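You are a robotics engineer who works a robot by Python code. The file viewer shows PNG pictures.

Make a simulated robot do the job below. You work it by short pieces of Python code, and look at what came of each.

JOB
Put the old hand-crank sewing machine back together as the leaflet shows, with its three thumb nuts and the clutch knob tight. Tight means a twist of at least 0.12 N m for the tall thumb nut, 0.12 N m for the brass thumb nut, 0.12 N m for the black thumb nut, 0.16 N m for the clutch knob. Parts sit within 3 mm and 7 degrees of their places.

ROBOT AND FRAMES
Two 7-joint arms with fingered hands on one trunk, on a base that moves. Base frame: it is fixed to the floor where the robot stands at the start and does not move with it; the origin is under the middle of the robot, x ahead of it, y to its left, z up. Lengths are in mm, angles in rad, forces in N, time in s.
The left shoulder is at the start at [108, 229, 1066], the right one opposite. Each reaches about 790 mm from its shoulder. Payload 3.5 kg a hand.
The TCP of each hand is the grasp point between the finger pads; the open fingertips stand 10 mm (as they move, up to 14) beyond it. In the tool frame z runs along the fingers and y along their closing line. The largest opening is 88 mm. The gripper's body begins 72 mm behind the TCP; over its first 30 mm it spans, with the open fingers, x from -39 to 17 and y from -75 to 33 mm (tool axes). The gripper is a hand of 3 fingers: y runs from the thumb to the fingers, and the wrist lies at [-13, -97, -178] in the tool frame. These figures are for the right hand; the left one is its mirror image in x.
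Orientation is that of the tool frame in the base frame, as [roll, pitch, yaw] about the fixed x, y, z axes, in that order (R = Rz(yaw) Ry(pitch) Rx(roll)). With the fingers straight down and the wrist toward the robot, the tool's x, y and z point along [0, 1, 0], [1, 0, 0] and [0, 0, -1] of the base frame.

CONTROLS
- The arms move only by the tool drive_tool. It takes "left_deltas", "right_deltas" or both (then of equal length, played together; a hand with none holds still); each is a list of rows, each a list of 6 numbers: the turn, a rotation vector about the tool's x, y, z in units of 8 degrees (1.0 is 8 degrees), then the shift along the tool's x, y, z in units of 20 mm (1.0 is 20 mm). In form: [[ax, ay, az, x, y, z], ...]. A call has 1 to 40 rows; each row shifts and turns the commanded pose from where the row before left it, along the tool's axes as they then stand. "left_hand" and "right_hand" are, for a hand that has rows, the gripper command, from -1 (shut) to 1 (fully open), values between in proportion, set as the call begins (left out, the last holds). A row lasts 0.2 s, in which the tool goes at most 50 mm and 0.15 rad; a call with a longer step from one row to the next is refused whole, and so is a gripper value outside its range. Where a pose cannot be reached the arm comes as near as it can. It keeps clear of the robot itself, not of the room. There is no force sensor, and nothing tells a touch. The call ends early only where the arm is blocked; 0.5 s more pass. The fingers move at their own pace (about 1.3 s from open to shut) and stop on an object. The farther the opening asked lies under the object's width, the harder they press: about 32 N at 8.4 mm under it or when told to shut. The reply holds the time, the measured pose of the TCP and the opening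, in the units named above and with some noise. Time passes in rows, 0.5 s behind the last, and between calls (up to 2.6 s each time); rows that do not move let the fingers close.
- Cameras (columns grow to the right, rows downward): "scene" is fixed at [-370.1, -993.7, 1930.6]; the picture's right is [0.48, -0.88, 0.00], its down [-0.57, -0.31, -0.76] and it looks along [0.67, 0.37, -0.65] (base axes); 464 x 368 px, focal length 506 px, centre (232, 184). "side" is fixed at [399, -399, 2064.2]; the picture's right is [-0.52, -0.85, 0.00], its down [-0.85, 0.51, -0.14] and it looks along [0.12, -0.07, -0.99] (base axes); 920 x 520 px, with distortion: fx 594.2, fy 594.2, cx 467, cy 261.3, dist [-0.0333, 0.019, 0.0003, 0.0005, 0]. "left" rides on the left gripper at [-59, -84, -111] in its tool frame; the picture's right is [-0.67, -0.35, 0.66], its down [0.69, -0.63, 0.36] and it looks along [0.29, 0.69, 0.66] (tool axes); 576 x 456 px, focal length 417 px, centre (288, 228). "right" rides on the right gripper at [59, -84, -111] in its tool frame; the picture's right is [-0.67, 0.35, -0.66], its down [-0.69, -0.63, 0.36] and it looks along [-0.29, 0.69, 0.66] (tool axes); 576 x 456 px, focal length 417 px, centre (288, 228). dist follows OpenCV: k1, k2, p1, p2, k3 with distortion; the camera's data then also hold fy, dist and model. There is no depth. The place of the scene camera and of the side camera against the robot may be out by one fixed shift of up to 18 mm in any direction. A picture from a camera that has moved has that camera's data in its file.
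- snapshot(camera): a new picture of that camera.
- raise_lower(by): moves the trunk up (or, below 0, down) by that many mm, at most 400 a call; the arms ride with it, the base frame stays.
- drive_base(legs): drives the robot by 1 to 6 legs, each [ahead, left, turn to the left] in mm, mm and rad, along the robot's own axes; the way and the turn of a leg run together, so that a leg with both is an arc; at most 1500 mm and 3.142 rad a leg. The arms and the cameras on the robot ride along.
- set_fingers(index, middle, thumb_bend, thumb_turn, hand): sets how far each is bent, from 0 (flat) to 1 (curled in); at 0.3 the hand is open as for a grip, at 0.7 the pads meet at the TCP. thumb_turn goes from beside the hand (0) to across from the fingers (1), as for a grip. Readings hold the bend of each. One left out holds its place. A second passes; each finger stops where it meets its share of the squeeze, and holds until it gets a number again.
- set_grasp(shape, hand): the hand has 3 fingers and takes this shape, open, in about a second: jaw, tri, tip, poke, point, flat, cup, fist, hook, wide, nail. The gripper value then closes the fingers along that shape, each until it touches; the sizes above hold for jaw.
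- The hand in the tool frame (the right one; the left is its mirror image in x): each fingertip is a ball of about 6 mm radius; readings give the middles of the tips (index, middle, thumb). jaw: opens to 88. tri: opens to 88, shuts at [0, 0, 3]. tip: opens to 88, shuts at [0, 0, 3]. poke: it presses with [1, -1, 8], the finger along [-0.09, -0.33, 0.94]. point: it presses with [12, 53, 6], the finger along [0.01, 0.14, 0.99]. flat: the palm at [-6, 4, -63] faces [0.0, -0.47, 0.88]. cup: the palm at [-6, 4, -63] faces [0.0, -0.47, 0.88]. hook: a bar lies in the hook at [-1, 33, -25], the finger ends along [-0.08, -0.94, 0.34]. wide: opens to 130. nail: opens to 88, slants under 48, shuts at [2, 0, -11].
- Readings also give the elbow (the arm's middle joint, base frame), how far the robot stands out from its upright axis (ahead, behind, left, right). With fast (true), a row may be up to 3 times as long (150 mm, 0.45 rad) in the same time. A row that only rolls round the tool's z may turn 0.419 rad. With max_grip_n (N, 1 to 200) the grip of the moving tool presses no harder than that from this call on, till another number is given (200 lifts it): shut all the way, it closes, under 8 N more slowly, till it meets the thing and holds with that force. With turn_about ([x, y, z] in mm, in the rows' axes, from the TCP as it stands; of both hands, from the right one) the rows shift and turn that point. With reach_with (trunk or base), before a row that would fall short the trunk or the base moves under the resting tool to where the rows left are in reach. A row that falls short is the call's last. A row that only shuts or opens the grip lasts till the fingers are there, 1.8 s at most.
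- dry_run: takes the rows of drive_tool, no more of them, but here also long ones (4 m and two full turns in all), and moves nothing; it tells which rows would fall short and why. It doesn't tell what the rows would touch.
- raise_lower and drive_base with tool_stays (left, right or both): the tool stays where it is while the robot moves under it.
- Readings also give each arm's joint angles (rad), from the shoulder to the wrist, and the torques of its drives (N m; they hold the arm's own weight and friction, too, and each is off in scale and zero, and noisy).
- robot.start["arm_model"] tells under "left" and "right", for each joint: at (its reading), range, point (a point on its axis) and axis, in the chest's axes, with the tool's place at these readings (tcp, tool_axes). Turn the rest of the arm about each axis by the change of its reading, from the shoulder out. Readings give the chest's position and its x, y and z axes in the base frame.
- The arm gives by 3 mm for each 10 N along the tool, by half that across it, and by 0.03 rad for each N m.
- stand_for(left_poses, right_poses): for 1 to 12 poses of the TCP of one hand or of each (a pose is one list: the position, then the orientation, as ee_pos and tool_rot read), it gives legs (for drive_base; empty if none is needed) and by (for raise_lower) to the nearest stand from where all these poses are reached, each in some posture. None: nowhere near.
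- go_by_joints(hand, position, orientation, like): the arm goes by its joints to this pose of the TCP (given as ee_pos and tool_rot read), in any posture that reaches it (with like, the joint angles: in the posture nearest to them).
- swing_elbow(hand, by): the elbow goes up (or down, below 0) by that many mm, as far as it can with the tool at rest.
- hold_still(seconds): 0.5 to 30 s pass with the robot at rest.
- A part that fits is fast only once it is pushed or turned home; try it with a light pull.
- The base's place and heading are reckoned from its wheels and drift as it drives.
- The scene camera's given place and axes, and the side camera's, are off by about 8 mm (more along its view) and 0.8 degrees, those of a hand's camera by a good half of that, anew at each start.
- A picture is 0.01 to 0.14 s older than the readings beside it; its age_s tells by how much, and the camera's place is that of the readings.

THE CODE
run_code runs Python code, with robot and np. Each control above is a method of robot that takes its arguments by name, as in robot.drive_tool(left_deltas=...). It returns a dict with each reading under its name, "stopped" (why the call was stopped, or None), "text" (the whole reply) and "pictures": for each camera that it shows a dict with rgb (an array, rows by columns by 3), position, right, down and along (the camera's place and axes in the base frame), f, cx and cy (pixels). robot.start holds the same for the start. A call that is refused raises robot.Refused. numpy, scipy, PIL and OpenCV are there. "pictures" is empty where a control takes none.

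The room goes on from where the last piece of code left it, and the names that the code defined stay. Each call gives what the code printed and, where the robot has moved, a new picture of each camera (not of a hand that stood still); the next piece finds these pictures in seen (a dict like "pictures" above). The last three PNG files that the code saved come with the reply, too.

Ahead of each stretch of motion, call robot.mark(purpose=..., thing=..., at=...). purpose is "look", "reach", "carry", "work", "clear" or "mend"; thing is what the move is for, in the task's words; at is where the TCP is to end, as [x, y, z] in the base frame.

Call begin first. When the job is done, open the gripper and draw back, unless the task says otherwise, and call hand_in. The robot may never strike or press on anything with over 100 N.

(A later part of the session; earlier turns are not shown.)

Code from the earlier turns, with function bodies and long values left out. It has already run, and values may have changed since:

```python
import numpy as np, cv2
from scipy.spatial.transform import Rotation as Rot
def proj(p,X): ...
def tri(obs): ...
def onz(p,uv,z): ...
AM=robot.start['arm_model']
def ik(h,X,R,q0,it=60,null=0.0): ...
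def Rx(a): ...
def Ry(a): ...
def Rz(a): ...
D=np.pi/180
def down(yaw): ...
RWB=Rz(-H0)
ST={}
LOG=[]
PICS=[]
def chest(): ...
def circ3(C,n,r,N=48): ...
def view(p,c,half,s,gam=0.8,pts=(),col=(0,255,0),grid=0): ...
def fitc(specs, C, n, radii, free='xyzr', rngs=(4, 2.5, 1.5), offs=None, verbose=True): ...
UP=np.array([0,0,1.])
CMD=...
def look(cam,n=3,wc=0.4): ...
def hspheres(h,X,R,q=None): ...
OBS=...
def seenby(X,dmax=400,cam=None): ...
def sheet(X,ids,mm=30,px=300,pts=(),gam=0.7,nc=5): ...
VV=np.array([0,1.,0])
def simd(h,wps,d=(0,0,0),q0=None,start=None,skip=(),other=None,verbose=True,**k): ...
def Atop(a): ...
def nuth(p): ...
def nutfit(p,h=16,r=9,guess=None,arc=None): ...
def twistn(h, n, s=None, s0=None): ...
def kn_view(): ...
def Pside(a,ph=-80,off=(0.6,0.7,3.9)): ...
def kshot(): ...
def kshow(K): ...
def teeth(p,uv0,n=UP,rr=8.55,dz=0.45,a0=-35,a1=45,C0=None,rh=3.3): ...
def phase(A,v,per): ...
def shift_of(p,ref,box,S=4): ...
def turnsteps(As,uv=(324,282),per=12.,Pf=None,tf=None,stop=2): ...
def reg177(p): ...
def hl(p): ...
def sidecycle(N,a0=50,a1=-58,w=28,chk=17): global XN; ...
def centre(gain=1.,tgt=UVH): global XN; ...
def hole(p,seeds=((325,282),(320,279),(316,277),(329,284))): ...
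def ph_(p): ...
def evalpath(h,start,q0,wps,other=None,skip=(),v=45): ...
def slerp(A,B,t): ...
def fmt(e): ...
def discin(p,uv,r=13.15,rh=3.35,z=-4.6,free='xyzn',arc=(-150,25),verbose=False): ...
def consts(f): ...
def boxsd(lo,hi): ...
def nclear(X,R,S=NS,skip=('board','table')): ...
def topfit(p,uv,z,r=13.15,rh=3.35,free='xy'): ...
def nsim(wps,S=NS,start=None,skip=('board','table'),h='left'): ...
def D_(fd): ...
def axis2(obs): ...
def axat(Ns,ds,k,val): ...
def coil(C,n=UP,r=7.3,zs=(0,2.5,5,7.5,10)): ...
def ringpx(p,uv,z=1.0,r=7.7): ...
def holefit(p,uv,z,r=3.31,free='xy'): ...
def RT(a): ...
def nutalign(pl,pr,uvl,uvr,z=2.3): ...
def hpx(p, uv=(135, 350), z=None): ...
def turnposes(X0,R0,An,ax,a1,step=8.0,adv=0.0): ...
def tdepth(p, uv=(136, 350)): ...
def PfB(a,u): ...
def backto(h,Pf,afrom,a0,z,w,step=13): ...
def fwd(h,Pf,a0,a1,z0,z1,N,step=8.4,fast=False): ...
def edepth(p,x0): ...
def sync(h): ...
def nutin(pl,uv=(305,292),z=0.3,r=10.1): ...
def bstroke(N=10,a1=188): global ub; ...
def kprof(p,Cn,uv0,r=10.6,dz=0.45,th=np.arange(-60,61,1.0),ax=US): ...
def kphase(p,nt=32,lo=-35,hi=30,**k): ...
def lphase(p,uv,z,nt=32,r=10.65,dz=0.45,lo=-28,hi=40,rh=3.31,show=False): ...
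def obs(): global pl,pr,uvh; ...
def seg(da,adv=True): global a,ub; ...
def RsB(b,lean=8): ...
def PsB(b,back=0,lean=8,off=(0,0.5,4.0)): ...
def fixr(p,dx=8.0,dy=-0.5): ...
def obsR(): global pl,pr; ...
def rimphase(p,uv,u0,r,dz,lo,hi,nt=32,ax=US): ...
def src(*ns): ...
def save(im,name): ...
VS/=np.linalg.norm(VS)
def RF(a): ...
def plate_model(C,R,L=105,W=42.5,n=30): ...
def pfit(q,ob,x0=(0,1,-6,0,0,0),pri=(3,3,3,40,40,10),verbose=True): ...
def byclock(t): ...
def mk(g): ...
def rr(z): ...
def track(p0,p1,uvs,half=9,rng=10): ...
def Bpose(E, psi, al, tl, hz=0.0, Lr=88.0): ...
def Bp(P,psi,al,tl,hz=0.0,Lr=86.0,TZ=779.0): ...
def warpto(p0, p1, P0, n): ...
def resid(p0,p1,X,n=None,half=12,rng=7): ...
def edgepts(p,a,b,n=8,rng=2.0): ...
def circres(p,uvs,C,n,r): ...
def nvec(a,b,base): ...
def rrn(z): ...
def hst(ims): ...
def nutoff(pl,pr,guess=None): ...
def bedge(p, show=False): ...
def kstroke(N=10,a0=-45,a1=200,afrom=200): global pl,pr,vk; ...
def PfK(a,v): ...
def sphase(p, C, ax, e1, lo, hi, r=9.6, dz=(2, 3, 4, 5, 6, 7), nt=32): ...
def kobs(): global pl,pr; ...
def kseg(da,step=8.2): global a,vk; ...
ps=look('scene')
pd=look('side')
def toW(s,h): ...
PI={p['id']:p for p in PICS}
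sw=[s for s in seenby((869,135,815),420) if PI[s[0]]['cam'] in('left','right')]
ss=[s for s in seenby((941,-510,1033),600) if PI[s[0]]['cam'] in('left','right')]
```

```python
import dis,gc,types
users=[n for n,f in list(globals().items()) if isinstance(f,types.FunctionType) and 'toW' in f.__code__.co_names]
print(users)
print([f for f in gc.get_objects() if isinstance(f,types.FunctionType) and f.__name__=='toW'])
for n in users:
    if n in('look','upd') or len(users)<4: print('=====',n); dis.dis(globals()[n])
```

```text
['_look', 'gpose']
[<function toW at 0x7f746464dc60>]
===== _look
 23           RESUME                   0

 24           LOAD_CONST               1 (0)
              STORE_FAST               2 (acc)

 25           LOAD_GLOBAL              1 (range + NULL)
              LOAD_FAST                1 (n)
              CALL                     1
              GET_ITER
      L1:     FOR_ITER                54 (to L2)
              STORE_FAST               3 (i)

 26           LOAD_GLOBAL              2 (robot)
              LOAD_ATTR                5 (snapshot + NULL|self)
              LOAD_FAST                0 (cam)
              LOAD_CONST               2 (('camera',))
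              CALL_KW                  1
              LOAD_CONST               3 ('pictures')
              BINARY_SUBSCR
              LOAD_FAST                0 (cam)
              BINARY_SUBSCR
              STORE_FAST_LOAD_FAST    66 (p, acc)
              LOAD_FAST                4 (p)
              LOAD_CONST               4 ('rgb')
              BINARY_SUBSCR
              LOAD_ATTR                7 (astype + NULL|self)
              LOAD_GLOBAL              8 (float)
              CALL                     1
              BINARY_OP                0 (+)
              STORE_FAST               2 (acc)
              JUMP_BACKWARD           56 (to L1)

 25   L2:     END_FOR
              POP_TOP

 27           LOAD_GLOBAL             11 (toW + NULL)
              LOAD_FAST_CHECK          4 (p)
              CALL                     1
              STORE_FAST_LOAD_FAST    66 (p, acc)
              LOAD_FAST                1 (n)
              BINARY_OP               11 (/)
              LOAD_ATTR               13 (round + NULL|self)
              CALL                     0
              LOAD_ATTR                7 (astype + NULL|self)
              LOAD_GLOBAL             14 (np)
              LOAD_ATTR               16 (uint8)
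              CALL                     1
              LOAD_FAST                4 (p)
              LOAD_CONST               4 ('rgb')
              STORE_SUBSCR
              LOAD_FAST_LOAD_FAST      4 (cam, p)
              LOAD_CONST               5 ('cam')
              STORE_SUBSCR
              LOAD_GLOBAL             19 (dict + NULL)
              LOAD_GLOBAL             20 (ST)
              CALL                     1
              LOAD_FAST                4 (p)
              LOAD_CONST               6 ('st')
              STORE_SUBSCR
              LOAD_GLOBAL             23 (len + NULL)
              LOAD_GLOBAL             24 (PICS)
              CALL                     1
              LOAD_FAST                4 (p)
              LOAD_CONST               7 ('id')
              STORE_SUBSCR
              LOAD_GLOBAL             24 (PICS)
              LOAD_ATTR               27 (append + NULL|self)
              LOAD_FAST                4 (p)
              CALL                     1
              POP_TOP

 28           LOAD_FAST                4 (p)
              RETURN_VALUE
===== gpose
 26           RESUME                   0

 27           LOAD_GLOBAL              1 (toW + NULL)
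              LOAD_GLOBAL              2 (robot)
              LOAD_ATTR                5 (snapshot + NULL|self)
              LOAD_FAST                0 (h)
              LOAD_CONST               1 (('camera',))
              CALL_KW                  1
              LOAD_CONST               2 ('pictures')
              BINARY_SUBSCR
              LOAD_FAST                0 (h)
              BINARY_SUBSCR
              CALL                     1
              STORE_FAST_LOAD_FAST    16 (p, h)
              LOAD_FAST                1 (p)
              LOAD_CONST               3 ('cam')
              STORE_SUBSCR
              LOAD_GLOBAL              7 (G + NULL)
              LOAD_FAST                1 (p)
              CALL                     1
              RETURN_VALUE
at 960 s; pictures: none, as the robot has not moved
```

```python
poseW=toW
def toW(p):
    q=dict(p)
    for k in('position','right','down','along'): q[k]=RWB@np.array(p[k],float)
    return q
old=[p for p in PICS if p['cam']=='right'][-1]; new=look('right')
for k in ('position','right','down','along','f','cx','cy'): print(k,np.round(old[k],3),np.round(new[k],3))
old=[p for p in PICS if p['cam']=='side'][-1]; pd=look('side',n=6); ps=look('scene',n=6)
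for k in old:
    if k not in('rgb','st'): print(k,old[k],pd.get(k))
FUNCS={n:f for n,f in globals().items() if isinstance(f,types.FunctionType)}
print(sorted(FUNCS))
save(hst([view(pd,(375,188),45,9,0.8),view(ps,(247,187),32,810/64,0.8)]),'b.png')
save(hst([view(pd,(695,145),45,9,0.8),view(ps,(390,260),32,810/64,0.8)]),'c.png')
```

```text
position [ 783.8  -168.09 1204.62] [ 783.8  -168.09 1204.62]
right [ 0.35 -0.67  0.66] [ 0.35 -0.67  0.66]
down [-0.64 -0.68 -0.36] [-0.64 -0.68 -0.36]
along [ 0.69 -0.29 -0.67] [ 0.69 -0.29 -0.67]
f 417.2 417.2
cx 288.0 288.0
cy 228.0 228.0
position [ 557.13  -89.06 2064.2 ] [ 557.13  -89.06 2064.2 ]
right [ 0.08 -1.    0.  ] [ 0.08 -1.    0.  ]
down [-0.99 -0.08 -0.14] [-0.99 -0.08 -0.14]
along [ 0.14  0.01 -0.99] [ 0.14  0.01 -0.99]
f 594.2 594.2
cx 467.0 467.0
cy 261.3 261.3
fy 594.2 594.2
dist [-0.03  0.02  0.    0.    0.  ] [-0.03  0.02  0.    0.    0.  ]
model radial radial
age_s 0.092 0.046
cam side side
id 546 580
['Atop', 'BA', 'Bp', 'Bpose', 'D_', 'G', 'Gt', 'Kof', 'PfB', 'PfK', 'Plean', 'PsB', 'Pside', 'Ptop', 'RF', 'RT', 'Rfa', 'Rp', 'RsB', 'Rsh', 'Rt', 'Rx', 'Ry', 'Rz', 'T', 'U', '_look', 'aim', 'aimtool', 'align', 'angs', 'autopnp', 'axat', 'axes', 'axis2', 'backline', 'backto', 'ballpts', 'basis', 'bedge', 'bestscan', 'blendpose', 'blob', 'bodyclear', 'boxp', 'boxsd', 'bstroke', 'byclock', 'camR', 'campose', 'cdist', 'cedge', 'cen2d', 'centre', 'chest', 'circ3', 'circres', 'clear', 'clr', 'coil', 'consts', 'crop', 'ctr', 'cycle', 'cylfit', 'dbox', 'dcap', 'dcyl', 'dd', 'dense', 'dforce', 'discin', 'dogfit', 'dogw', 'down', 'dr', 'drive', 'dry', 'dtorus', 'edepth', 'edgepts', 'edges', 'elbow', 'evalpath', 'extra', 'family', 'fitball2d', 'fitc', 'fitm', 'fixcam', 'fixr', 'fk', 'flipw', 'fmt', 'footfit', 'footv', 'footz',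 'footzy', 'force', 'freeR', 'fstate', 'fwd', 'gaps', 'gaussian_filter1d', 'getcmd', 'gmove', 'go', 'go2', 'gpose', 'gravfit', 'gravreg', 'gridim', 'gv', 'handmask', 'held', 'hl', 'hole', 'holefit', 'hpx', 'hspheres', 'hst', 'ik', 'inhand', 'kn_view', 'kobs', 'kphase', 'kprof', 'kseg', 'kshot', 'kshow', 'kstroke', 'latoff', 'ldir', 'leaf', 'least_squares', 'linefit', 'locate', 'look', 'lphase', 'mark', 'matchplane', 'mk', 'mkseg', 'move', 'nclear', 'npm', 'nsim', 'nutalign', 'nutfit', 'nuth', 'nutin', 'nutoff', 'nutview', 'nvec', 'obs', 'obsR', 'obs_search', 'ok', 'okm', 'okn', 'okp', 'okq', 'onplane', 'onz', 'path', 'pfit', 'ph_', 'phase', 'plan', 'planemap', 'plate_model', 'platefit', 'pm', 'pm2', 'pnp', 'pose', 'poseW', 'proj', 'ptfit', 'pxof', 'qat', 'r3', 'raw', 'ray', 'recal', 'recfit', 'rect', 'rectpts', 'rectsegs', 'reg177', 'regbed', 'regboard', 'rel', 'report', 'resid', 'rimphase', 'ringpx', 'rlook', 'rollscan', 'rows_of', 'rr', 'rrn', 'runP', 'rv', 'same', 'save', 'sc', 'scan2', 'sdist', 'seenby', 'seg', 'segpts', 'segsnap', 'setcal', 'sheet', 'shift', 'shift_of', 'shiftcam', 'show', 'showscan', 'shut', 'sidecycle', 'sidepic', 'sim', 'simc', 'simd', 'simq', 'slerp', 'snap', 'sols', 'sphase', 'src', 'sweep', 'sync', 'tdepth', 'teeth', 'tilt', 'tips', 'toB', 'toW', 'tocmd', 'topfit', 'track', 'tri', 'turnposes', 'turnsteps', 'twist', 'twistn', 'uncrop', 'upd', 'v', 'view', 'warpto', 'wellpts', 'wrist']
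at 960 s; pictures: b.png, c.png
```

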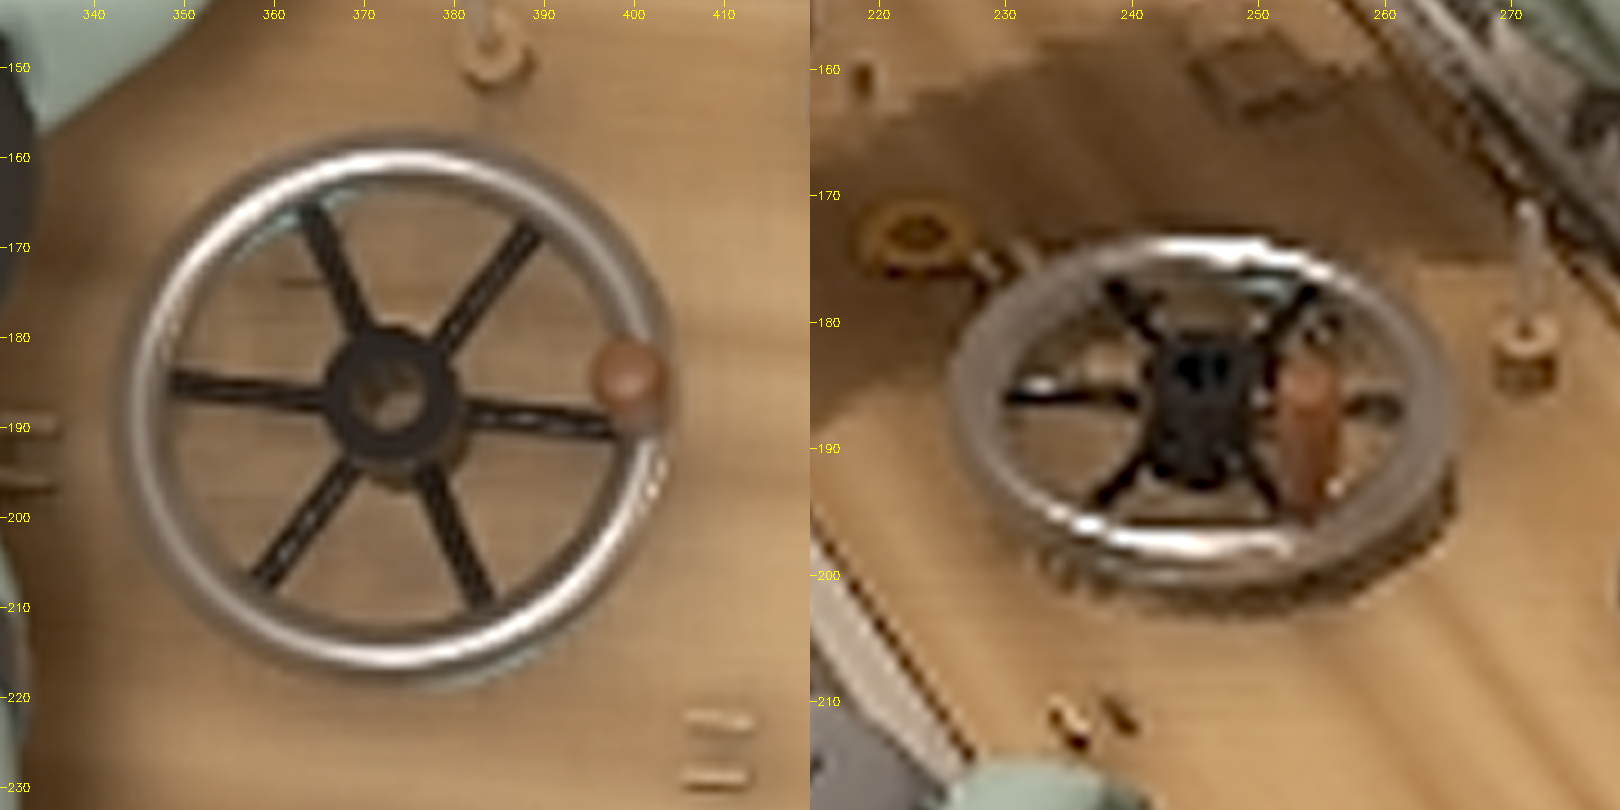

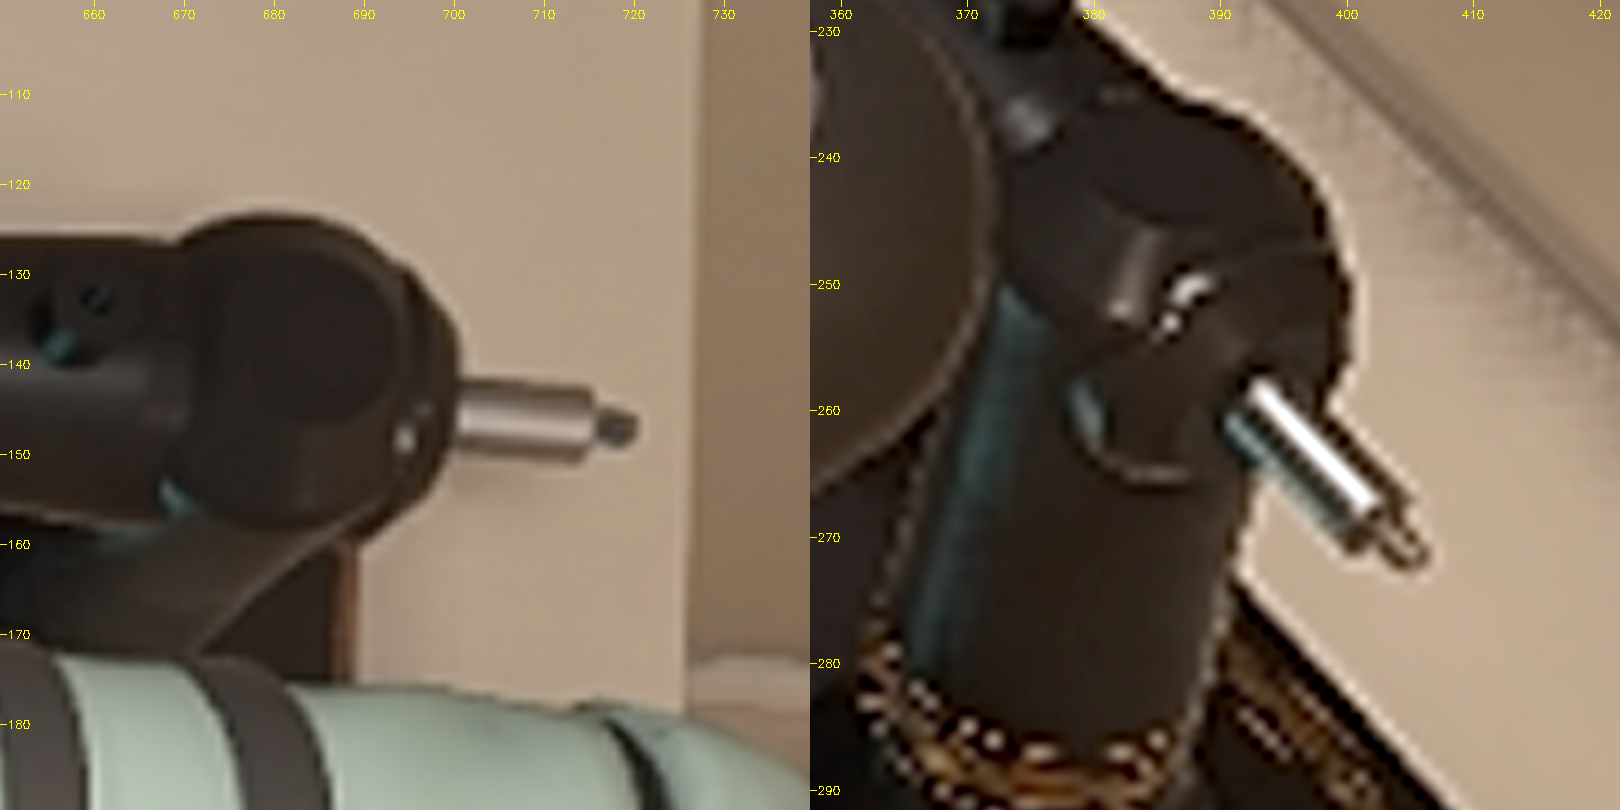

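```python
def wheelpts(p,C,n,e1,W):
    # C centre of the hub's top face, n outward normal, e1 towards the crank
    e2=np.cross(n,e1); out=[]
    out.append(np.r_[circ3(C,n,W['rh'],40),circ3(C,n,W['ri'],24),circ3(C-n*W['hh'],n,W['rh'],40)])
    th=np.arange(0,360,4)*D; rad=np.cos(th)[:,None]*e1+np.sin(th)[:,None]*e2; tg=np.cross(n,rad); c=C-n*W['dz']+W['R']*rad
    w=np.cross(tg,p['position']-c); w/=np.linalg.norm(w,axis=1)[:,None]; out.append(np.r_[c+W['r']*w,c-W['r']*w])
    sp=[]
    for k in range(6):
        d=np.cos(k*60*D)*e1+np.sin(k*60*D)*e2; c=C-n*W['ds']+np.linspace(W['rh'],W['R']-W['r'],8)[:,None]*d
        w=np.cross(d,p['position']-c); w/=np.linalg.norm(w,axis=1)[:,None]; sp+= [c+W['rs']*w,c-W['rs']*w]
    out.append(np.concatenate(sp))
    c=C+e1*W['Rc']+n*np.linspace(0,W['hc'],8)[:,None]; w=np.cross(n,p['position']-c); w/=np.linalg.norm(w,axis=1)[:,None]
    out.append(np.r_[c+W['rc']*w,c-W['rc']*w,circ3(c[-1],n,W['rc']-2,12)])
    return out
WM=dict(rh=17,ri=8.4,hh=30,dz=10,R=59,r=7,ds=10,rs=3.2,Rc=59,hc=36,rc=8.5)
X1=tri([(PI[79],(452.5,103)),(PI[103],(536,85)),(PI[71],(247.5,127))]); print(X1)
WC=np.array(X1[0] if isinstance(X1,tuple) else X1)
ims=[]
for i in (79,103,71):
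    p=PI[i]; f=fitc([(p,0,{}),(p,1,{})],onz(p,{79:(452.5,103),103:(536,85),71:(247.5,127)}[i],819.2),UP,[17,8.4],free='xyr',rngs=(3,2,1.2),verbose=False); print(i,{k:np.round(v_,2) for k,v_ in f.items() if k in('C','r','radii')})
    C=f['C']; ims.append(view(p,proj(p,C).ravel()+[0,10],130,3.4,0.7,pts=wheelpts(p,C,UP,-VV,WM)))
save(hst(ims[:2]),'a.png'); save(ims[2],'b.png')
```

```text
(array([869.4 , 136.06, 819.12]), array([0.44, 0.28, 0.25]))
79 {'C': array([869.39, 136.2 , 819.2 ]), 'r': array([16.86,  8.22])}
103 {'C': array([869.99, 135.52, 819.2 ]), 'r': array([16.94,  8.22])}
71 {'C': array([869.13, 135.82, 819.2 ]), 'r': array([17.  ,  7.96])}
at 960 s; pictures: a.png, b.png
```

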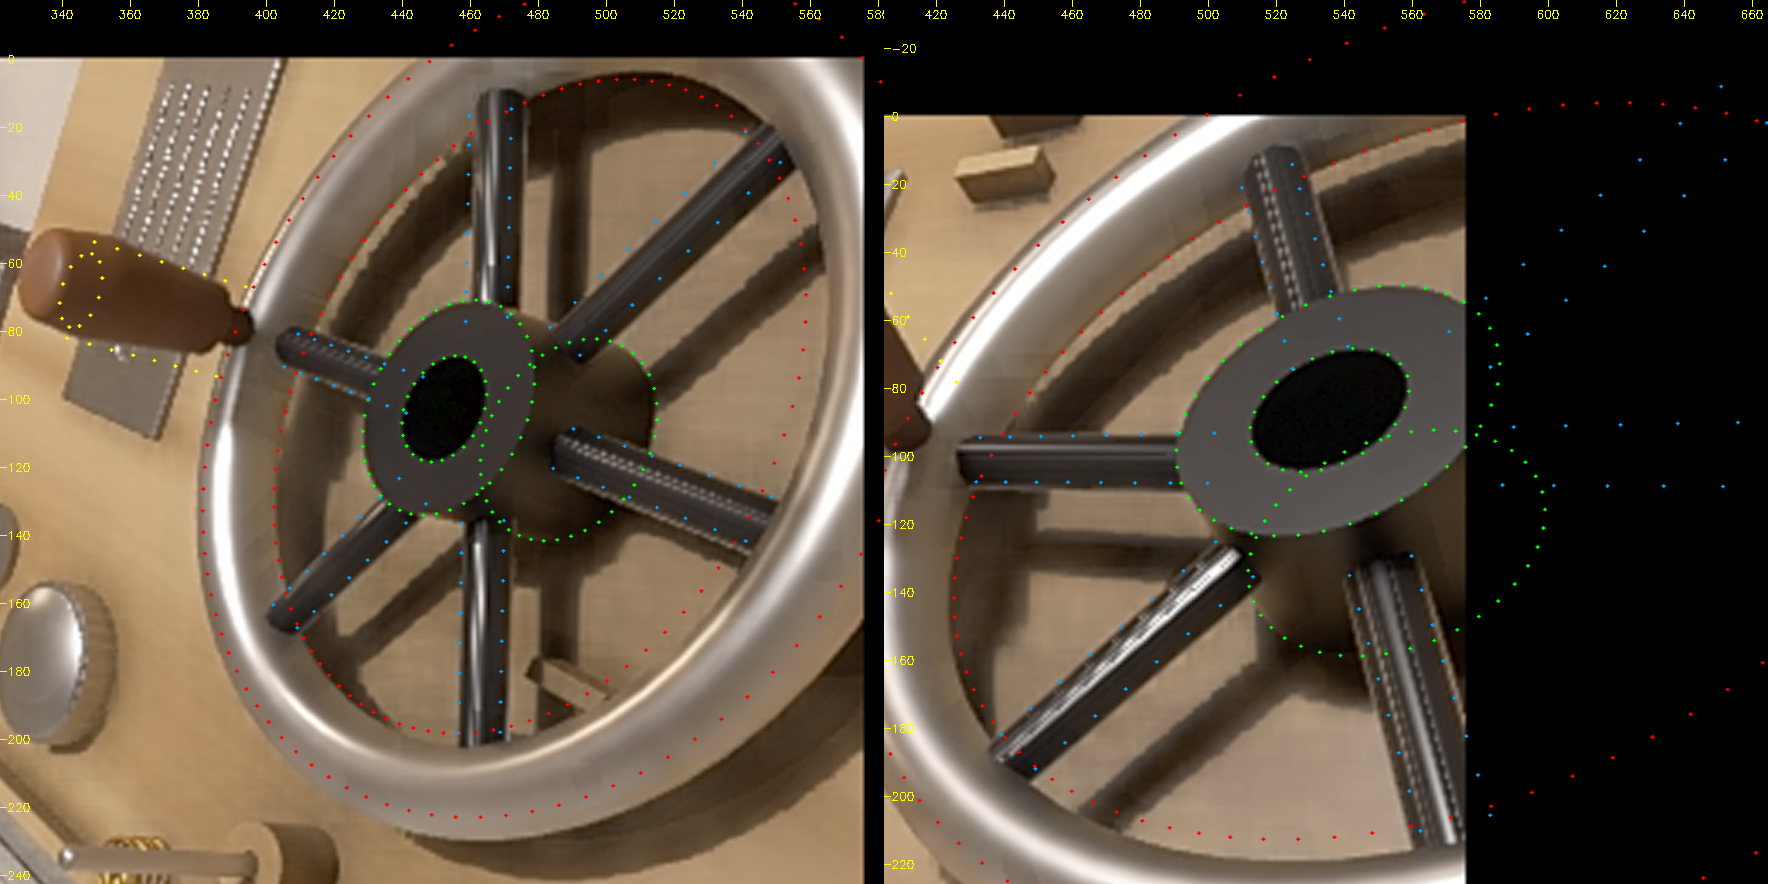

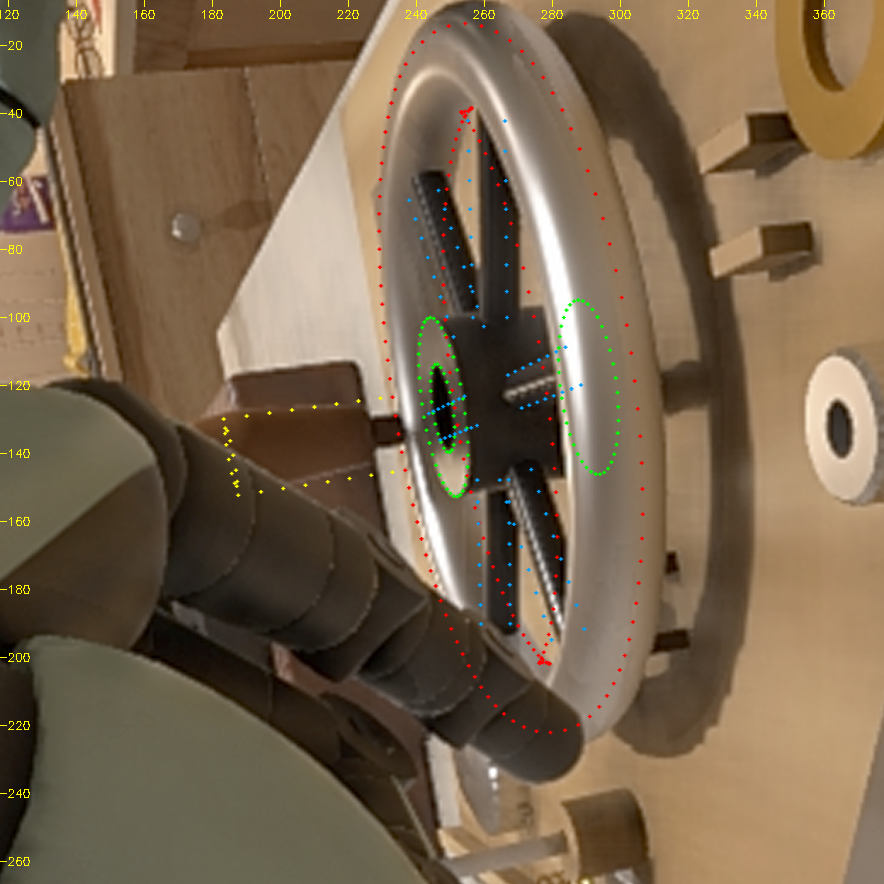

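```python
WM=dict(rh=17,ri=8.3,hh=30,dz=11.5,R=62,r=7,ds=11.5,rs=3.5,Rc=62,hc=44,rc=9)
ims=[]
for i in (79,103,71):
    p=PI[i]; f=fitc([(p,0,{}),(p,1,{})],onz(p,{79:(452.5,103),103:(536,85),71:(247.5,127)}[i],819.2),UP,[17,8.3],free='xy',rngs=(3,2,1.2),verbose=False)
    C=f['C']; ims.append(view(p,proj(p,C).ravel()+[-20,10],130,3.4,0.7,pts=wheelpts(p,C,UP,-VV,WM)))
save(hst(ims[:2]),'a.png'); save(ims[2],'b.png')
print(tri([(PI[79],(334,63)),(PI[103],(373,33))]), tri([(PI[79],(391,79)),(PI[103],(411,92))]))
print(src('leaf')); import os; print(os.listdir('.'))
```

```text
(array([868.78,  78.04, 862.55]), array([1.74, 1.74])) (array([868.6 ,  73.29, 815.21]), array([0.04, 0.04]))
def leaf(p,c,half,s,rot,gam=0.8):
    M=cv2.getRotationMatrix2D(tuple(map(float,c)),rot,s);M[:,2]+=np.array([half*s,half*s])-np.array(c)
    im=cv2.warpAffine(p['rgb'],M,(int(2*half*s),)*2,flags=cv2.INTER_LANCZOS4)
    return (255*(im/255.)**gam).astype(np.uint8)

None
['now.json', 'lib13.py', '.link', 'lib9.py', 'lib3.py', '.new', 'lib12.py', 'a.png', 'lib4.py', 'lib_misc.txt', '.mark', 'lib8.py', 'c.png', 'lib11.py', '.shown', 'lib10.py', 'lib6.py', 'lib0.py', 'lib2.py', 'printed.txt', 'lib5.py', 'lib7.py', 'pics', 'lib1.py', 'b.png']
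at 960 s; pictures: a.png, b.png
```

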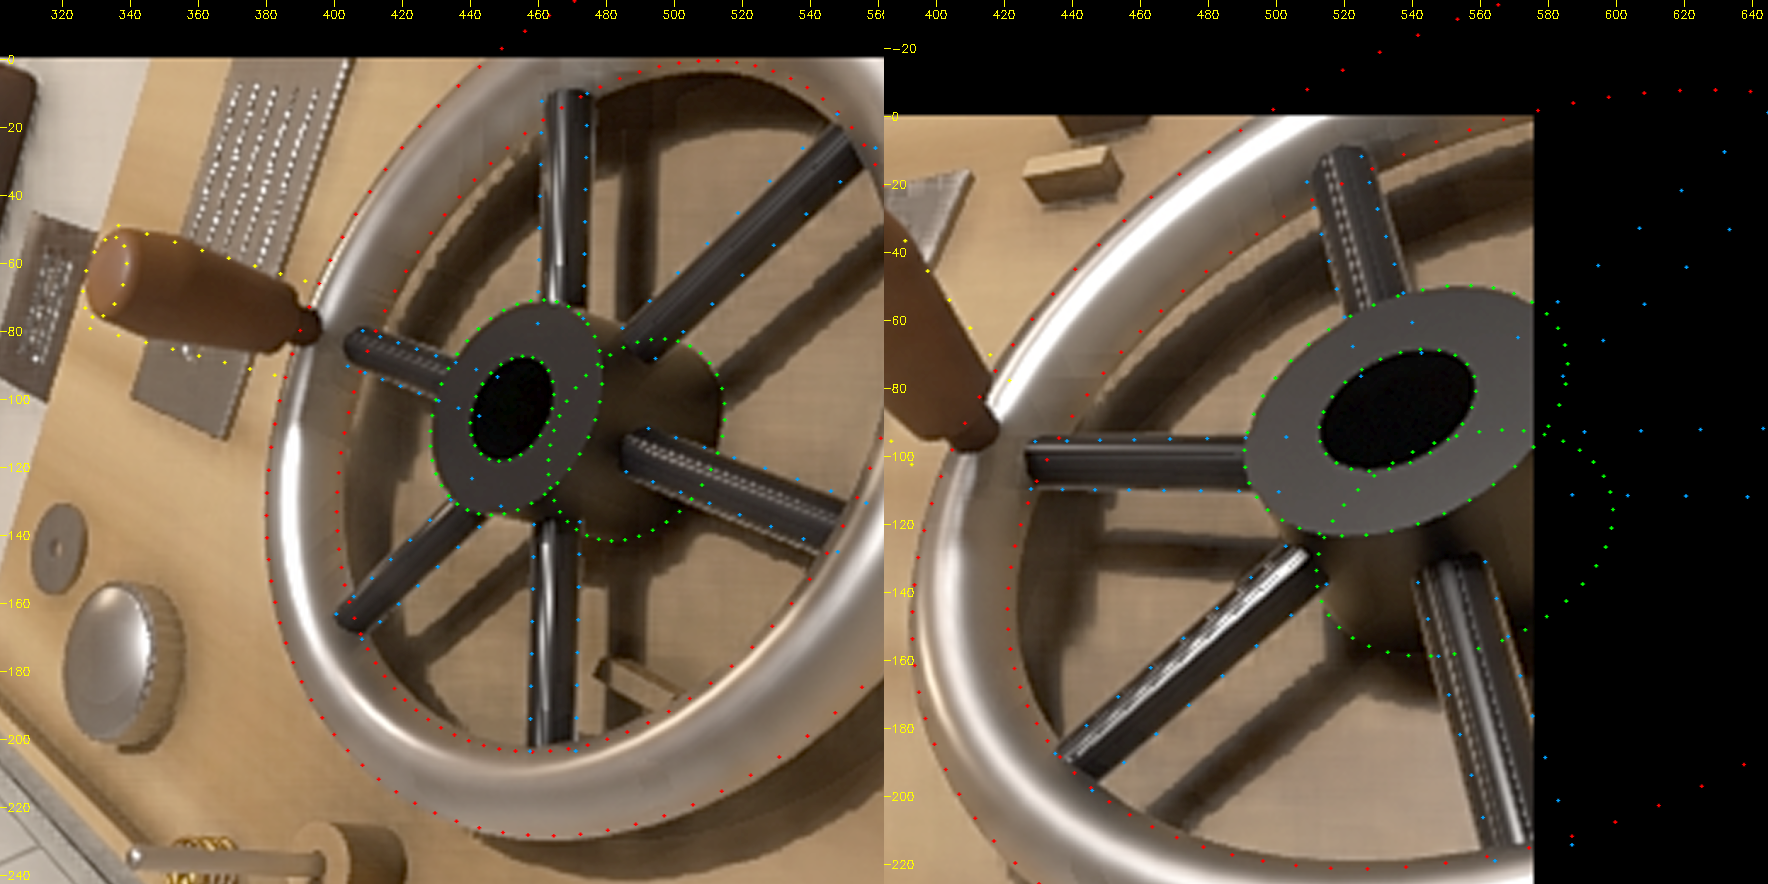

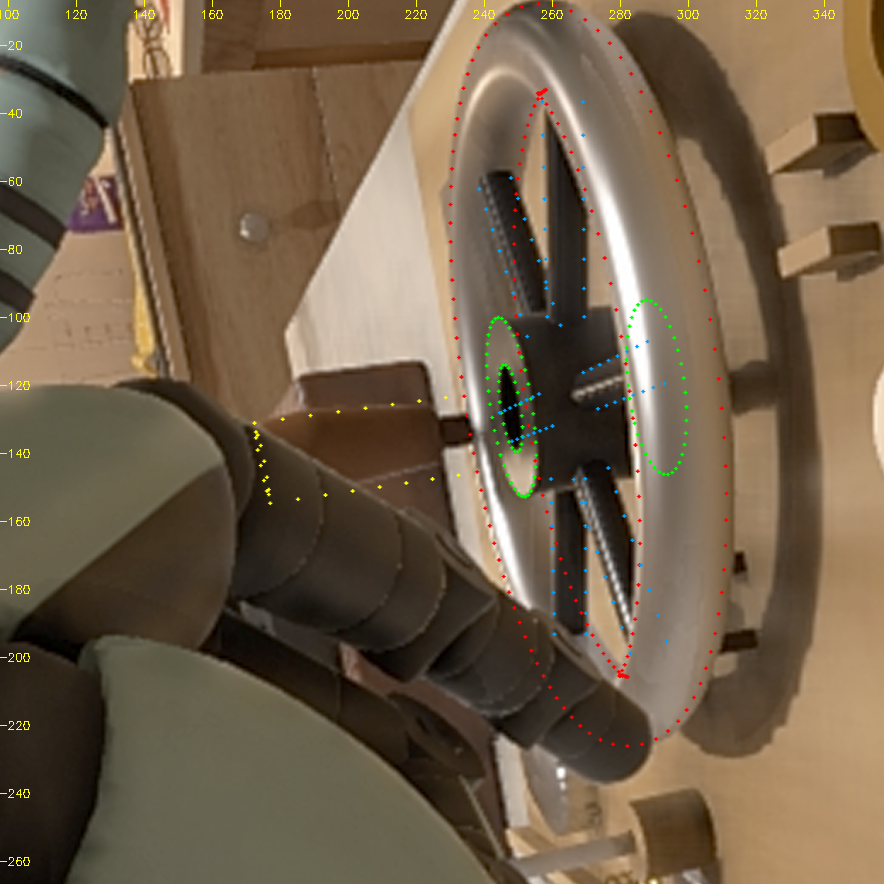

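```python
WM=dict(rh=17,ri=8.3,hh=30,dz=11,R=61.5,r=7.5,ds=11,rs=3.5,Rc=62,hc=44,rc=8.5)
WC=np.array([869.4,136.0,819.1])
pc,Rc=chest(); print(pc,Rc.round(2))
qr=np.array(ST['right_joint angles']); lo_,hi_=np.array(AM['right']['range']).T; print(lo_,hi_)
def chk(h,X,R,q,d=(0,0,0)):
    pc,Rc=chest(); pc=pc+np.array(d,float); q2,e=ik(h,Rc.T@(np.array(X,float)-pc),Rc.T@R,np.array(q),300); lo,hi=np.array(AM[h]['range']).T
    return q2,round(float(e),1),round(float(np.minimum(q2-lo,hi-q2).min()),2)
for nm,X,yaws in (('wheel',WC+[13,22.5,-16],(60,)),('TW3',(853.5,226.7,800.7),(30,45,60,75,90)),('washer',(838.3,251.5,782.5),(45,60,75)),('TW1',(795,50.5,800.7),(0,30,60)),('knob',(961,21.5,797),(0,30,60)),('pin',(963.6,121.8,840),(30,60))):
    for y_ in yaws:
        for dz in (0,-80):
            q2,e,m=chk('right',X,down(y_),qr,(0,0,dz)); print(nm,y_,dz,e,m,q2.round(2))
```

```text
[ 466.29  -95.11 1150.3 ] [[ 0.99  0.02  0.14]
 [-0.02  1.   -0.  ]
 [-0.14 -0.    0.99]]
[-1.15 -0.4  -2.57  0.03 -2.86 -2.86 -3.  ] [2.97 2.57 2.57 2.51 2.86 2.86 3.  ]
wheel 60 0 0.1 0.24 [ 1.3  -0.16 -1.22  0.99  1.07 -1.02  0.66]
wheel 60 -80 0.0 0.28 [ 1.36 -0.12 -1.06  1.15  1.15 -1.28  0.75]
TW3 30 0 45.6 0.03 [ 1.65 -0.37 -1.66  0.75  1.18 -1.06  1.65]
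TW3 30 -80 4.8 0.03 [ 1.85 -0.37 -1.57  0.82  1.4  -1.15  1.59]
TW3 45 0 29.6 0.03 [ 1.68 -0.37 -1.75  0.74  1.31 -0.81  1.27]
TW3 45 -80 0.1 0.03 [ 1.56 -0.37 -1.19  0.83  1.09 -1.23  1.14]
TW3 60 0 7.5 0.03 [ 1.57 -0.37 -1.57  0.69  1.36 -0.74  0.72]
TW3 60 -80 0.0 0.04 [ 1.49 -0.36 -1.08  0.82  1.14 -1.15  0.72]
TW3 75 0 9.2 0.03 [ 1.57 -0.37 -1.57  0.6   1.71 -0.67  0.14]
TW3 75 -80 0.0 0.03 [ 1.49 -0.37 -0.99  0.73  1.31 -1.11  0.26]
TW3 90 0 17.1 0.03 [ 1.58 -0.37 -1.57  0.53  2.08 -0.71 -0.39]
TW3 90 -80 0.2 0.03 [ 1.73 -0.37 -1.4   0.5   2.12 -0.93 -0.29]
washer 45 0 64.3 0.03 [ 1.59 -0.37 -1.67  0.71  1.13 -0.85  1.33]
washer 45 -80 34.4 0.03 [ 1.69 -0.37 -1.41  0.78  1.2  -1.06  1.25]
washer 60 0 47.2 0.03 [ 1.45 -0.37 -1.48  0.66  1.16 -0.78  0.78]
washer 60 -80 8.5 0.03 [ 1.75 -0.37 -1.52  0.74  1.47 -0.83  0.81]
washer 75 0 44.7 0.03 [ 1.58 -0.37 -1.69  0.61  1.63 -0.55  0.29]
washer 75 -80 8.5 0.03 [ 1.77 -0.37 -1.57  0.66  1.83 -0.72  0.26]
TW1 0 0 0.0 0.36 [ 1.34 -0.03 -1.55  1.62  1.23 -2.08  2.65]
TW1 0 -80 0.0 0.23 [ 1.55  0.02 -1.45  1.75  1.52 -2.21  2.77]
TW1 30 0 0.0 0.53 [ 1.18  0.13 -1.44  1.76  0.89 -1.71  1.89]
TW1 30 -80 0.0 0.54 [ 1.29  0.14 -1.3   1.89  1.14 -1.93  1.96]
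TW1 60 0 0.0 0.62 [ 1.05  0.21 -1.29  1.77  0.92 -1.34  1.05]
TW1 60 -80 0.0 0.61 [ 1.12  0.2  -1.13  1.89  1.12 -1.61  1.13]
knob 0 0 0.1 0.46 [ 1.29  0.06 -1.31  1.2   0.95 -1.61  1.96]
knob 0 -80 0.1 0.52 [ 1.39  0.12 -1.2   1.35  1.14 -1.83  2.02]
knob 30 0 0.0 0.57 [ 1.18  0.17 -1.18  1.3   0.88 -1.27  1.24]
knob 30 -80 0.0 0.61 [ 1.25  0.2  -1.05  1.45  1.04 -1.51  1.28]
knob 60 0 0.1 0.59 [ 1.14  0.19 -1.05  1.21  1.19 -1.07  0.36]
knob 60 -80 0.2 0.61 [ 1.19  0.21 -0.91  1.36  1.28 -1.33  0.48]
pin 30 0 0.2 0.26 [ 1.4  -0.14 -1.16  0.89  0.97 -1.23  1.2 ]
pin 30 -80 0.0 0.31 [ 1.49 -0.09 -1.03  1.03  1.09 -1.45  1.25]
pin 60 0 0.0 0.29 [ 1.36 -0.12 -1.01  0.81  1.24 -1.05  0.33]
pin 60 -80 0.0 0.33 [ 1.43 -0.07 -0.88  0.96  1.28 -1.29  0.46]
at 960 s; pictures: none, as the robot has not moved
```

```python
OBS.pop('black',None); OBS.pop('brass',None)
X0,R0=CMD['left']
LW=(np.array([835,300,900.]),down(-15))
def Rmix(a_,t): # roll a_ about the nut axis, then fingers turned down by t
    return Rx(t*D)@RF(a_)
print(Rmix(0,90)[:,2],Rmix(0,90)[:,1])
for wl in ([(X0+VS*28,R0),((935,-95,1020),Rmix(55,15)),((915,-10,985),Rmix(0,50)),((890,100,955),down(-72)),LW],
           [(X0+VS*28,R0),((935,-90,1020),Rmix(50,20)),((905,40,975),Rmix(-10,65)),LW],
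           [(X0+VS*25,R0),((925,-40,1000),Rmix(20,40)),((880,130,945),down(-65)),LW]):
    P,Q=simd('left',wl,v=42,skip=('fplate',)); print(np.round(Q[::4],2))
NKc=np.array([945.5,-182.5,1034.5])
def PK2(ph,back=0,lean=25):
    R=Rz(-0.5*D)@Ry(-ph*D)@Rx(-lean*D)@down(0); return (NKc-R@np.array([0,0,2.5+back]),R)
wr=[PK2(-8,45),PK2(-8,14)]
P,Q=simd('right',wr+[PK2(-8),PK2(14)],v=25)
```

```text
[-0.01 -0.   -1.  ] [ 0. -1.  0.]
left rows 34 err 26.9 dq 0.34 m 0.03 min|q6| 0.32 q [ 2.16  2.11 -2.54  2.13 -1.66  0.49  2.97] elb [ 505.  435. 1215.] 
    clear [(8.7, 'fpin', 0, 0), (4.6, 'door', 19, 33)] 
[[ 1.46  0.6  -1.26  1.13 -0.79  1.59 -0.84]
 [ 1.41  0.67 -1.29  1.15 -0.66  1.69 -0.59]
 [ 1.36  0.73 -1.33  1.19 -0.47  1.68 -0.23]
 [ 1.33  0.95 -1.41  1.46 -0.21  1.32  0.24]
 [ 1.42  1.16 -1.56  1.7  -0.04  0.96  0.69]
 [ 1.71  1.34 -1.87  1.91 -0.12  0.64  1.21]
 [ 2.28  1.29 -2.5   2.05 -0.45  0.4   1.81]
 [ 2.23  1.72 -2.54  2.21 -1.58  0.37  2.97]
 [ 2.17  2.09 -2.54  2.14 -1.66  0.49  2.97]]
left rows 32 err 26.9 dq 0.62 m 0.03 min|q6| 0.2 q [ 2.16  2.11 -2.54  2.13 -1.66  0.49  2.97] elb [ 505.  435. 1215.] 
    clear [(8.6, 'fpin', 0, 0), (4.6, 'door', 19, 31)] 
[[ 1.46  0.6  -1.26  1.13 -0.79  1.59 -0.84]
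 [ 1.42  0.68 -1.29  1.17 -0.66  1.65 -0.56]
 [ 1.38  0.75 -1.34  1.22 -0.48  1.63 -0.18]
 [ 1.36  0.96 -1.41  1.47 -0.25  1.31  0.26]
 [ 1.45  1.22 -1.57  1.75 -0.11  0.91  0.72]
 [ 1.71  1.37 -1.87  1.91 -0.16  0.64  1.28]
 [ 1.97  1.66 -2.29  2.14 -0.31  0.29  1.72]
 [ 2.16  1.96 -2.54  2.19 -1.56  0.34  2.97]]
left rows 33 err 26.9 dq 0.34 m 0.03 min|q6| 0.33 q [ 2.16  2.11 -2.54  2.13 -1.66  0.49  2.97] elb [ 505.  435. 1215.] 
    clear [(8.6, 'fpin', 0, 0), (4.6, 'door', 19, 32)] 
[[ 1.46  0.6  -1.26  1.13 -0.79  1.59 -0.84]
 [ 1.4   0.74 -1.28  1.27 -0.64  1.52 -0.48]
 [ 1.37  0.86 -1.33  1.4  -0.45  1.38 -0.05]
 [ 1.37  0.99 -1.42  1.51 -0.27  1.23  0.36]
 [ 1.45  1.19 -1.56  1.7  -0.16  0.97  0.78]
 [ 1.73  1.43 -1.89  1.98 -0.29  0.58  1.32]
 [ 2.27  1.42 -2.54  2.11 -0.71  0.34  2.09]
 [ 1.94  1.86 -2.25  2.21 -1.64  0.45  2.97]
 [ 2.16  2.11 -2.54  2.13 -1.66  0.49  2.97]]
right rows 15 err 0.1 dq 0.11 m 0.22 min|q6| 2.18 q [ 1.75  0.7  -1.37  2.03  1.78 -2.49  2.45] elb [ 811. -402. 1207.] 
    clear [(9.1, 'head', 0, 3), (-2.6, 'fplate', 0, 9)]
at 960 s; pictures: none, as the robot has not moved
```

```python
last=None
for i,s in enumerate(LOG):
    if s['clock']<600: continue
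    X,R=poseW(s,'left'); q=np.array(s['left_joint angles'])
    if last is None or np.abs(q-last).max()>0.45:
        print(i,s['clock'],X.round(),'z',R[:,2].round(1),'y',R[:,1].round(1),q.round(2),(RWB@np.array(s['left_elbow'])).round()); last=q
    if s['clock']>925: break
print(np.array(AM['left']['range']).T)
```

```text
316 601.1 [988.  80. 804.] z [ 0. -0. -1.] y [-0.3 -1.   0. ] [ 1.1   0.8  -1.06  1.13  2.37 -1.48 -1.08] [ 772.  287. 1054.]
329 622.9 [ 872. -268. 1028.] z [ 1. -0. -0.] y [-0.  -0.9 -0.5] [ 2.05  0.18 -1.73  1.99  0.86 -1.7   0.64] [ 805.   28. 1243.]
334 636.3 [845. 290. 822.] z [ 0. -0. -1.] y [ 1.  -0.3  0. ] [ 0.77  1.79 -1.35  2.15  0.58 -0.39  1.27] [ 576.  434. 1198.]
339 648.2 [ 870. -268. 1023.] z [ 1. -0. -0.] y [-0.  -0.9 -0.5] [ 2.08  0.16 -1.76  1.98  0.86 -1.68  0.68] [ 799.   22. 1248.]
344 655.3 [ 879. -263. 1024.] z [ 1. -0. -0.] y [-0.  -0.2 -1. ] [ 2.17  0.08 -1.66  1.75  1.5  -1.71 -0.23] [ 778.   -4. 1266.]
345 657.8 [ 882. -264. 1028.] z [ 1. -0. -0.] y [-0.   0.5 -0.9] [ 1.86 -0.15 -1.41  1.4   1.96 -2.7  -0.45] [ 775.  -41. 1164.]
348 664.2 [ 881. -269. 1024.] z [ 1. -0. -0.] y [0.  0.2 1. ] [ 0.96 -0.19 -1.34  1.32 -0.77 -2.11  2.35] [710.  18. 939.]
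350 670.7 [ 884. -266. 1026.] z [ 1. -0. -0.] y [-0.   0.1 -1. ] [ 2.02 -0.05 -1.54  1.54  1.71 -2.14 -0.43] [ 778.  -25. 1215.]
352 675.7 [ 883. -269. 1024.] z [ 1. -0.  0.] y [-0.   0.2  1. ] [ 1.01 -0.19 -1.38  1.31 -0.65 -2.21  2.44] [715.  16. 952.]
354 681.4 [ 882. -267. 1026.] z [ 1. -0. -0.] y [-0.   0.1 -1. ] [ 2.05 -0.02 -1.56  1.58  1.68 -2.06 -0.41] [ 782.  -22. 1221.]
356 686.3 [ 883. -267. 1022.] z [ 1. -0. -0.] y [0.  0.2 1. ] [ 1.02 -0.2  -1.38  1.3  -0.6  -2.26  2.53] [712.  13. 954.]
358 692.3 [ 885. -266. 1027.] z [ 1. -0. -0.] y [-0.  0. -1.] [ 2.06 -0.   -1.57  1.61  1.64 -2.   -0.38] [ 781.  -21. 1230.]
360 697.0 [ 883. -267. 1024.] z [ 1. -0. -0.] y [0.  0.3 1. ] [ 1.02 -0.22 -1.37  1.27 -0.57 -2.3   2.61] [710.   9. 957.]
362 703.4 [ 883. -266. 1027.] z [ 1. -0. -0.] y [-0.  0. -1.] [ 2.08 -0.   -1.59  1.61  1.65 -1.98 -0.38] [ 781.  -21. 1237.]
364 708.4 [ 883. -267. 1025.] z [ 1. -0.  0.] y [0.  0.3 1. ] [ 1.01 -0.22 -1.37  1.26 -0.59 -2.3   2.6 ] [710.   7. 954.]
366 714.6 [ 882. -266. 1026.] z [ 1. -0. -0.] y [-0.  0. -1.] [ 2.06 -0.   -1.58  1.61  1.65 -2.   -0.37] [ 780.  -21. 1228.]
368 719.7 [ 882. -268. 1024.] z [ 1. -0. -0.] y [0.  0.3 1. ] [ 1.01 -0.22 -1.37  1.27 -0.57 -2.31  2.61] [713.  10. 954.]
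371 726.0 [ 886. -267. 1026.] z [ 1. -0. -0.] y [-0.   0.1 -1. ] [ 2.05 -0.03 -1.54  1.55  1.72 -2.12 -0.44] [ 782.  -27. 1217.]
373 730.9 [ 887. -267. 1025.] z [ 1. -0.  0.] y [-0.   0.2  1. ] [ 1.   -0.2  -1.37  1.3  -0.66 -2.21  2.48] [713.  15. 950.]
375 736.5 [ 887. -264. 1025.] z [ 1. -0. -0.] y [-0.  0. -1.] [ 2.07  0.   -1.59  1.61  1.63 -1.96 -0.39] [ 780.  -22. 1234.]
377 742.0 [ 887. -267. 1022.] z [ 1. -0. -0.] y [0.  0.2 1. ] [ 1.03 -0.19 -1.39  1.29 -0.6  -2.25  2.51] [716.  14. 954.]
384 748.5 [ 887. -265. 1025.] z [ 1. -0.  0.] y [-0.  -0.8  0.7] [ 1.48  0.13 -1.72  1.79 -0.08 -2.05  1.61] [ 806.   69. 1070.]
385 750.1 [ 887. -266. 1028.] z [ 1. -0.  0.] y [-0.  -1.  -0.1] [ 1.87  0.22 -1.77  1.99  0.46 -1.8   1.02] [ 820.   60. 1190.]
386 751.8 [ 888. -268. 1026.] z [ 1. -0. -0.] y [-0.  -0.7 -0.8] [ 2.23  0.16 -1.79  1.9   1.09 -1.49  0.33] [ 782.   11. 1288.]
387 754.0 [ 888. -268. 1025.] z [ 1. -0. -0.] y [-0.   0.1 -1. ] [ 2.05 -0.01 -1.56  1.59  1.66 -2.04 -0.42] [ 784.  -20. 1223.]
392 761.8 [ 835. -257. 1023.] z [ 1. -0. -0.] y [-0.  -0.8 -0.6] [ 1.83  0.14 -1.54  2.05  1.03 -2.01  0.4 ] [ 815.   35. 1176.]
407 780.5 [848.   3. 836.] z [-0. -0. -1.] y [ 0. -1.  0.] [ 0.91  1.02 -1.02  2.02  1.75 -1.07 -0.22] [ 717.  351. 1046.]
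428 815.4 [822.   5. 819.] z [-0.3  0.  -0.9] y [-0.1 -1.   0. ] [ 0.98  0.92 -1.11  1.78  2.22 -1.31 -0.36] [ 741.  323. 1038.]
429 820.4 [ 945. -154. 1001.] z [-0.  -1.   0.2] y [ 1. -0. -0.] [ 0.72  0.62 -0.89  1.87  2.22  0.23  0.14] [703. 269. 948.]
430 825.7 [776. -97. 815.] z [ 0.  0. -1.] y [ 0.2 -1.  -0. ] [ 1.25  0.8  -1.56  2.2   0.96 -0.9   0.84] [ 786.  276. 1075.]
433 833.1 [ 775. -101.  827.] z [-0.7 -0.1 -0.7] y [ 0.2 -1.   0. ] [ 1.24  0.75 -1.53  1.7   2.54 -0.89 -0.26] [ 790.  260. 1063.]
434 837.8 [ 787. -120.  874.] z [-0.1 -1.   0. ] y [ 1.  -0.1  0. ] [ 0.33  0.75 -1.07  2.05  1.44  0.28  0.52] [593. 322. 919.]
435 841.4 [ 949. -137. 1032.] z [-0.  -1.   0.1] y [ 1. -0. -0.] [ 0.96  0.84 -1.08  1.99  2.34  0.42  0.16] [ 738.  305. 1023.]
444 856.6 [891. 174. 909.] z [ 0. -0. -1.] y [ 0.8 -0.6  0. ] [ 1.31  1.67 -1.5   2.2   1.46 -0.58  0.47] [ 628.  417. 1212.]
445 859.3 [887. 310. 822.] z [ 0. -0. -1.] y [ 1.  -0.3  0. ] [ 0.97  1.73 -1.5   1.98  0.87 -0.32  0.96] [ 596.  431. 1194.]
451 873.4 [ 944. -150. 1037.] z [-0. -1.  0.] y [ 1. -0. -0.] [ 1.15  0.89 -1.26  2.03  2.41  0.55  0.12] [ 767.  304. 1067.]
454 879.6 [ 944. -175. 1034.] z [-0. -1. -0.] y [-0. -0.  1.] [ 1.1   0.56 -1.2   1.33  0.25  1.2   0.36] [ 781.  222. 1012.]
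455 884.1 [ 947. -176. 1035.] z [-0. -1.  0.] y [ 0.3 -0.  -0.9] [ 1.55  0.89 -1.38  1.88 -1.72  0.52 -0.56] [ 799.  269. 1168.]
457 889.5 [ 945. -174. 1035.] z [-0. -1. -0.] y [ 0.7 -0.   0.7] [ 0.97  0.65 -1.12  1.71  1.05  0.6   0.55] [754. 264. 996.]
459 895.7 [ 948. -172. 1033.] z [-0. -1. -0.] y [ 0.3 -0.  -0.9] [ 1.56  0.89 -1.39  1.87 -1.68  0.51 -0.6 ] [ 804.  272. 1170.]
461 901.1 [ 945. -176. 1033.] z [-0. -1. -0.] y [ 0.7 -0.   0.7] [ 0.97  0.65 -1.12  1.7   1.04  0.6   0.55] [753. 258. 994.]
463 907.4 [ 949. -178. 1034.] z [-0. -1. -0.] y [ 0.3 -0.  -0.9] [ 1.59  0.88 -1.43  1.87 -1.69  0.48 -0.55] [ 804.  265. 1180.]
465 913.0 [ 946. -176. 1034.] z [-0. -1. -0.] y [ 0.7 -0.   0.7] [ 0.98  0.65 -1.13  1.7   1.06  0.62  0.52] [759. 257. 996.]
467 919.4 [ 946. -179. 1034.] z [-0. -1.  0.] y [ 0.3 -0.  -0.9] [ 1.6   0.89 -1.44  1.87 -1.7   0.47 -0.53] [ 803.  266. 1177.]
469 925.0 [ 944. -177. 1033.] z [-0. -1. -0.] y [ 0.7 -0.   0.7] [ 0.99  0.65 -1.15  1.7   1.07  0.63  0.52] [ 760.  255. 1000.]
[[-1.15 -0.4  -2.57  0.03 -2.86 -2.86 -3.  ]
 [ 2.97  2.57  2.57  2.51  2.86  2.86  3.  ]]
at 960 s; pictures: none, as the robot has not moved
```

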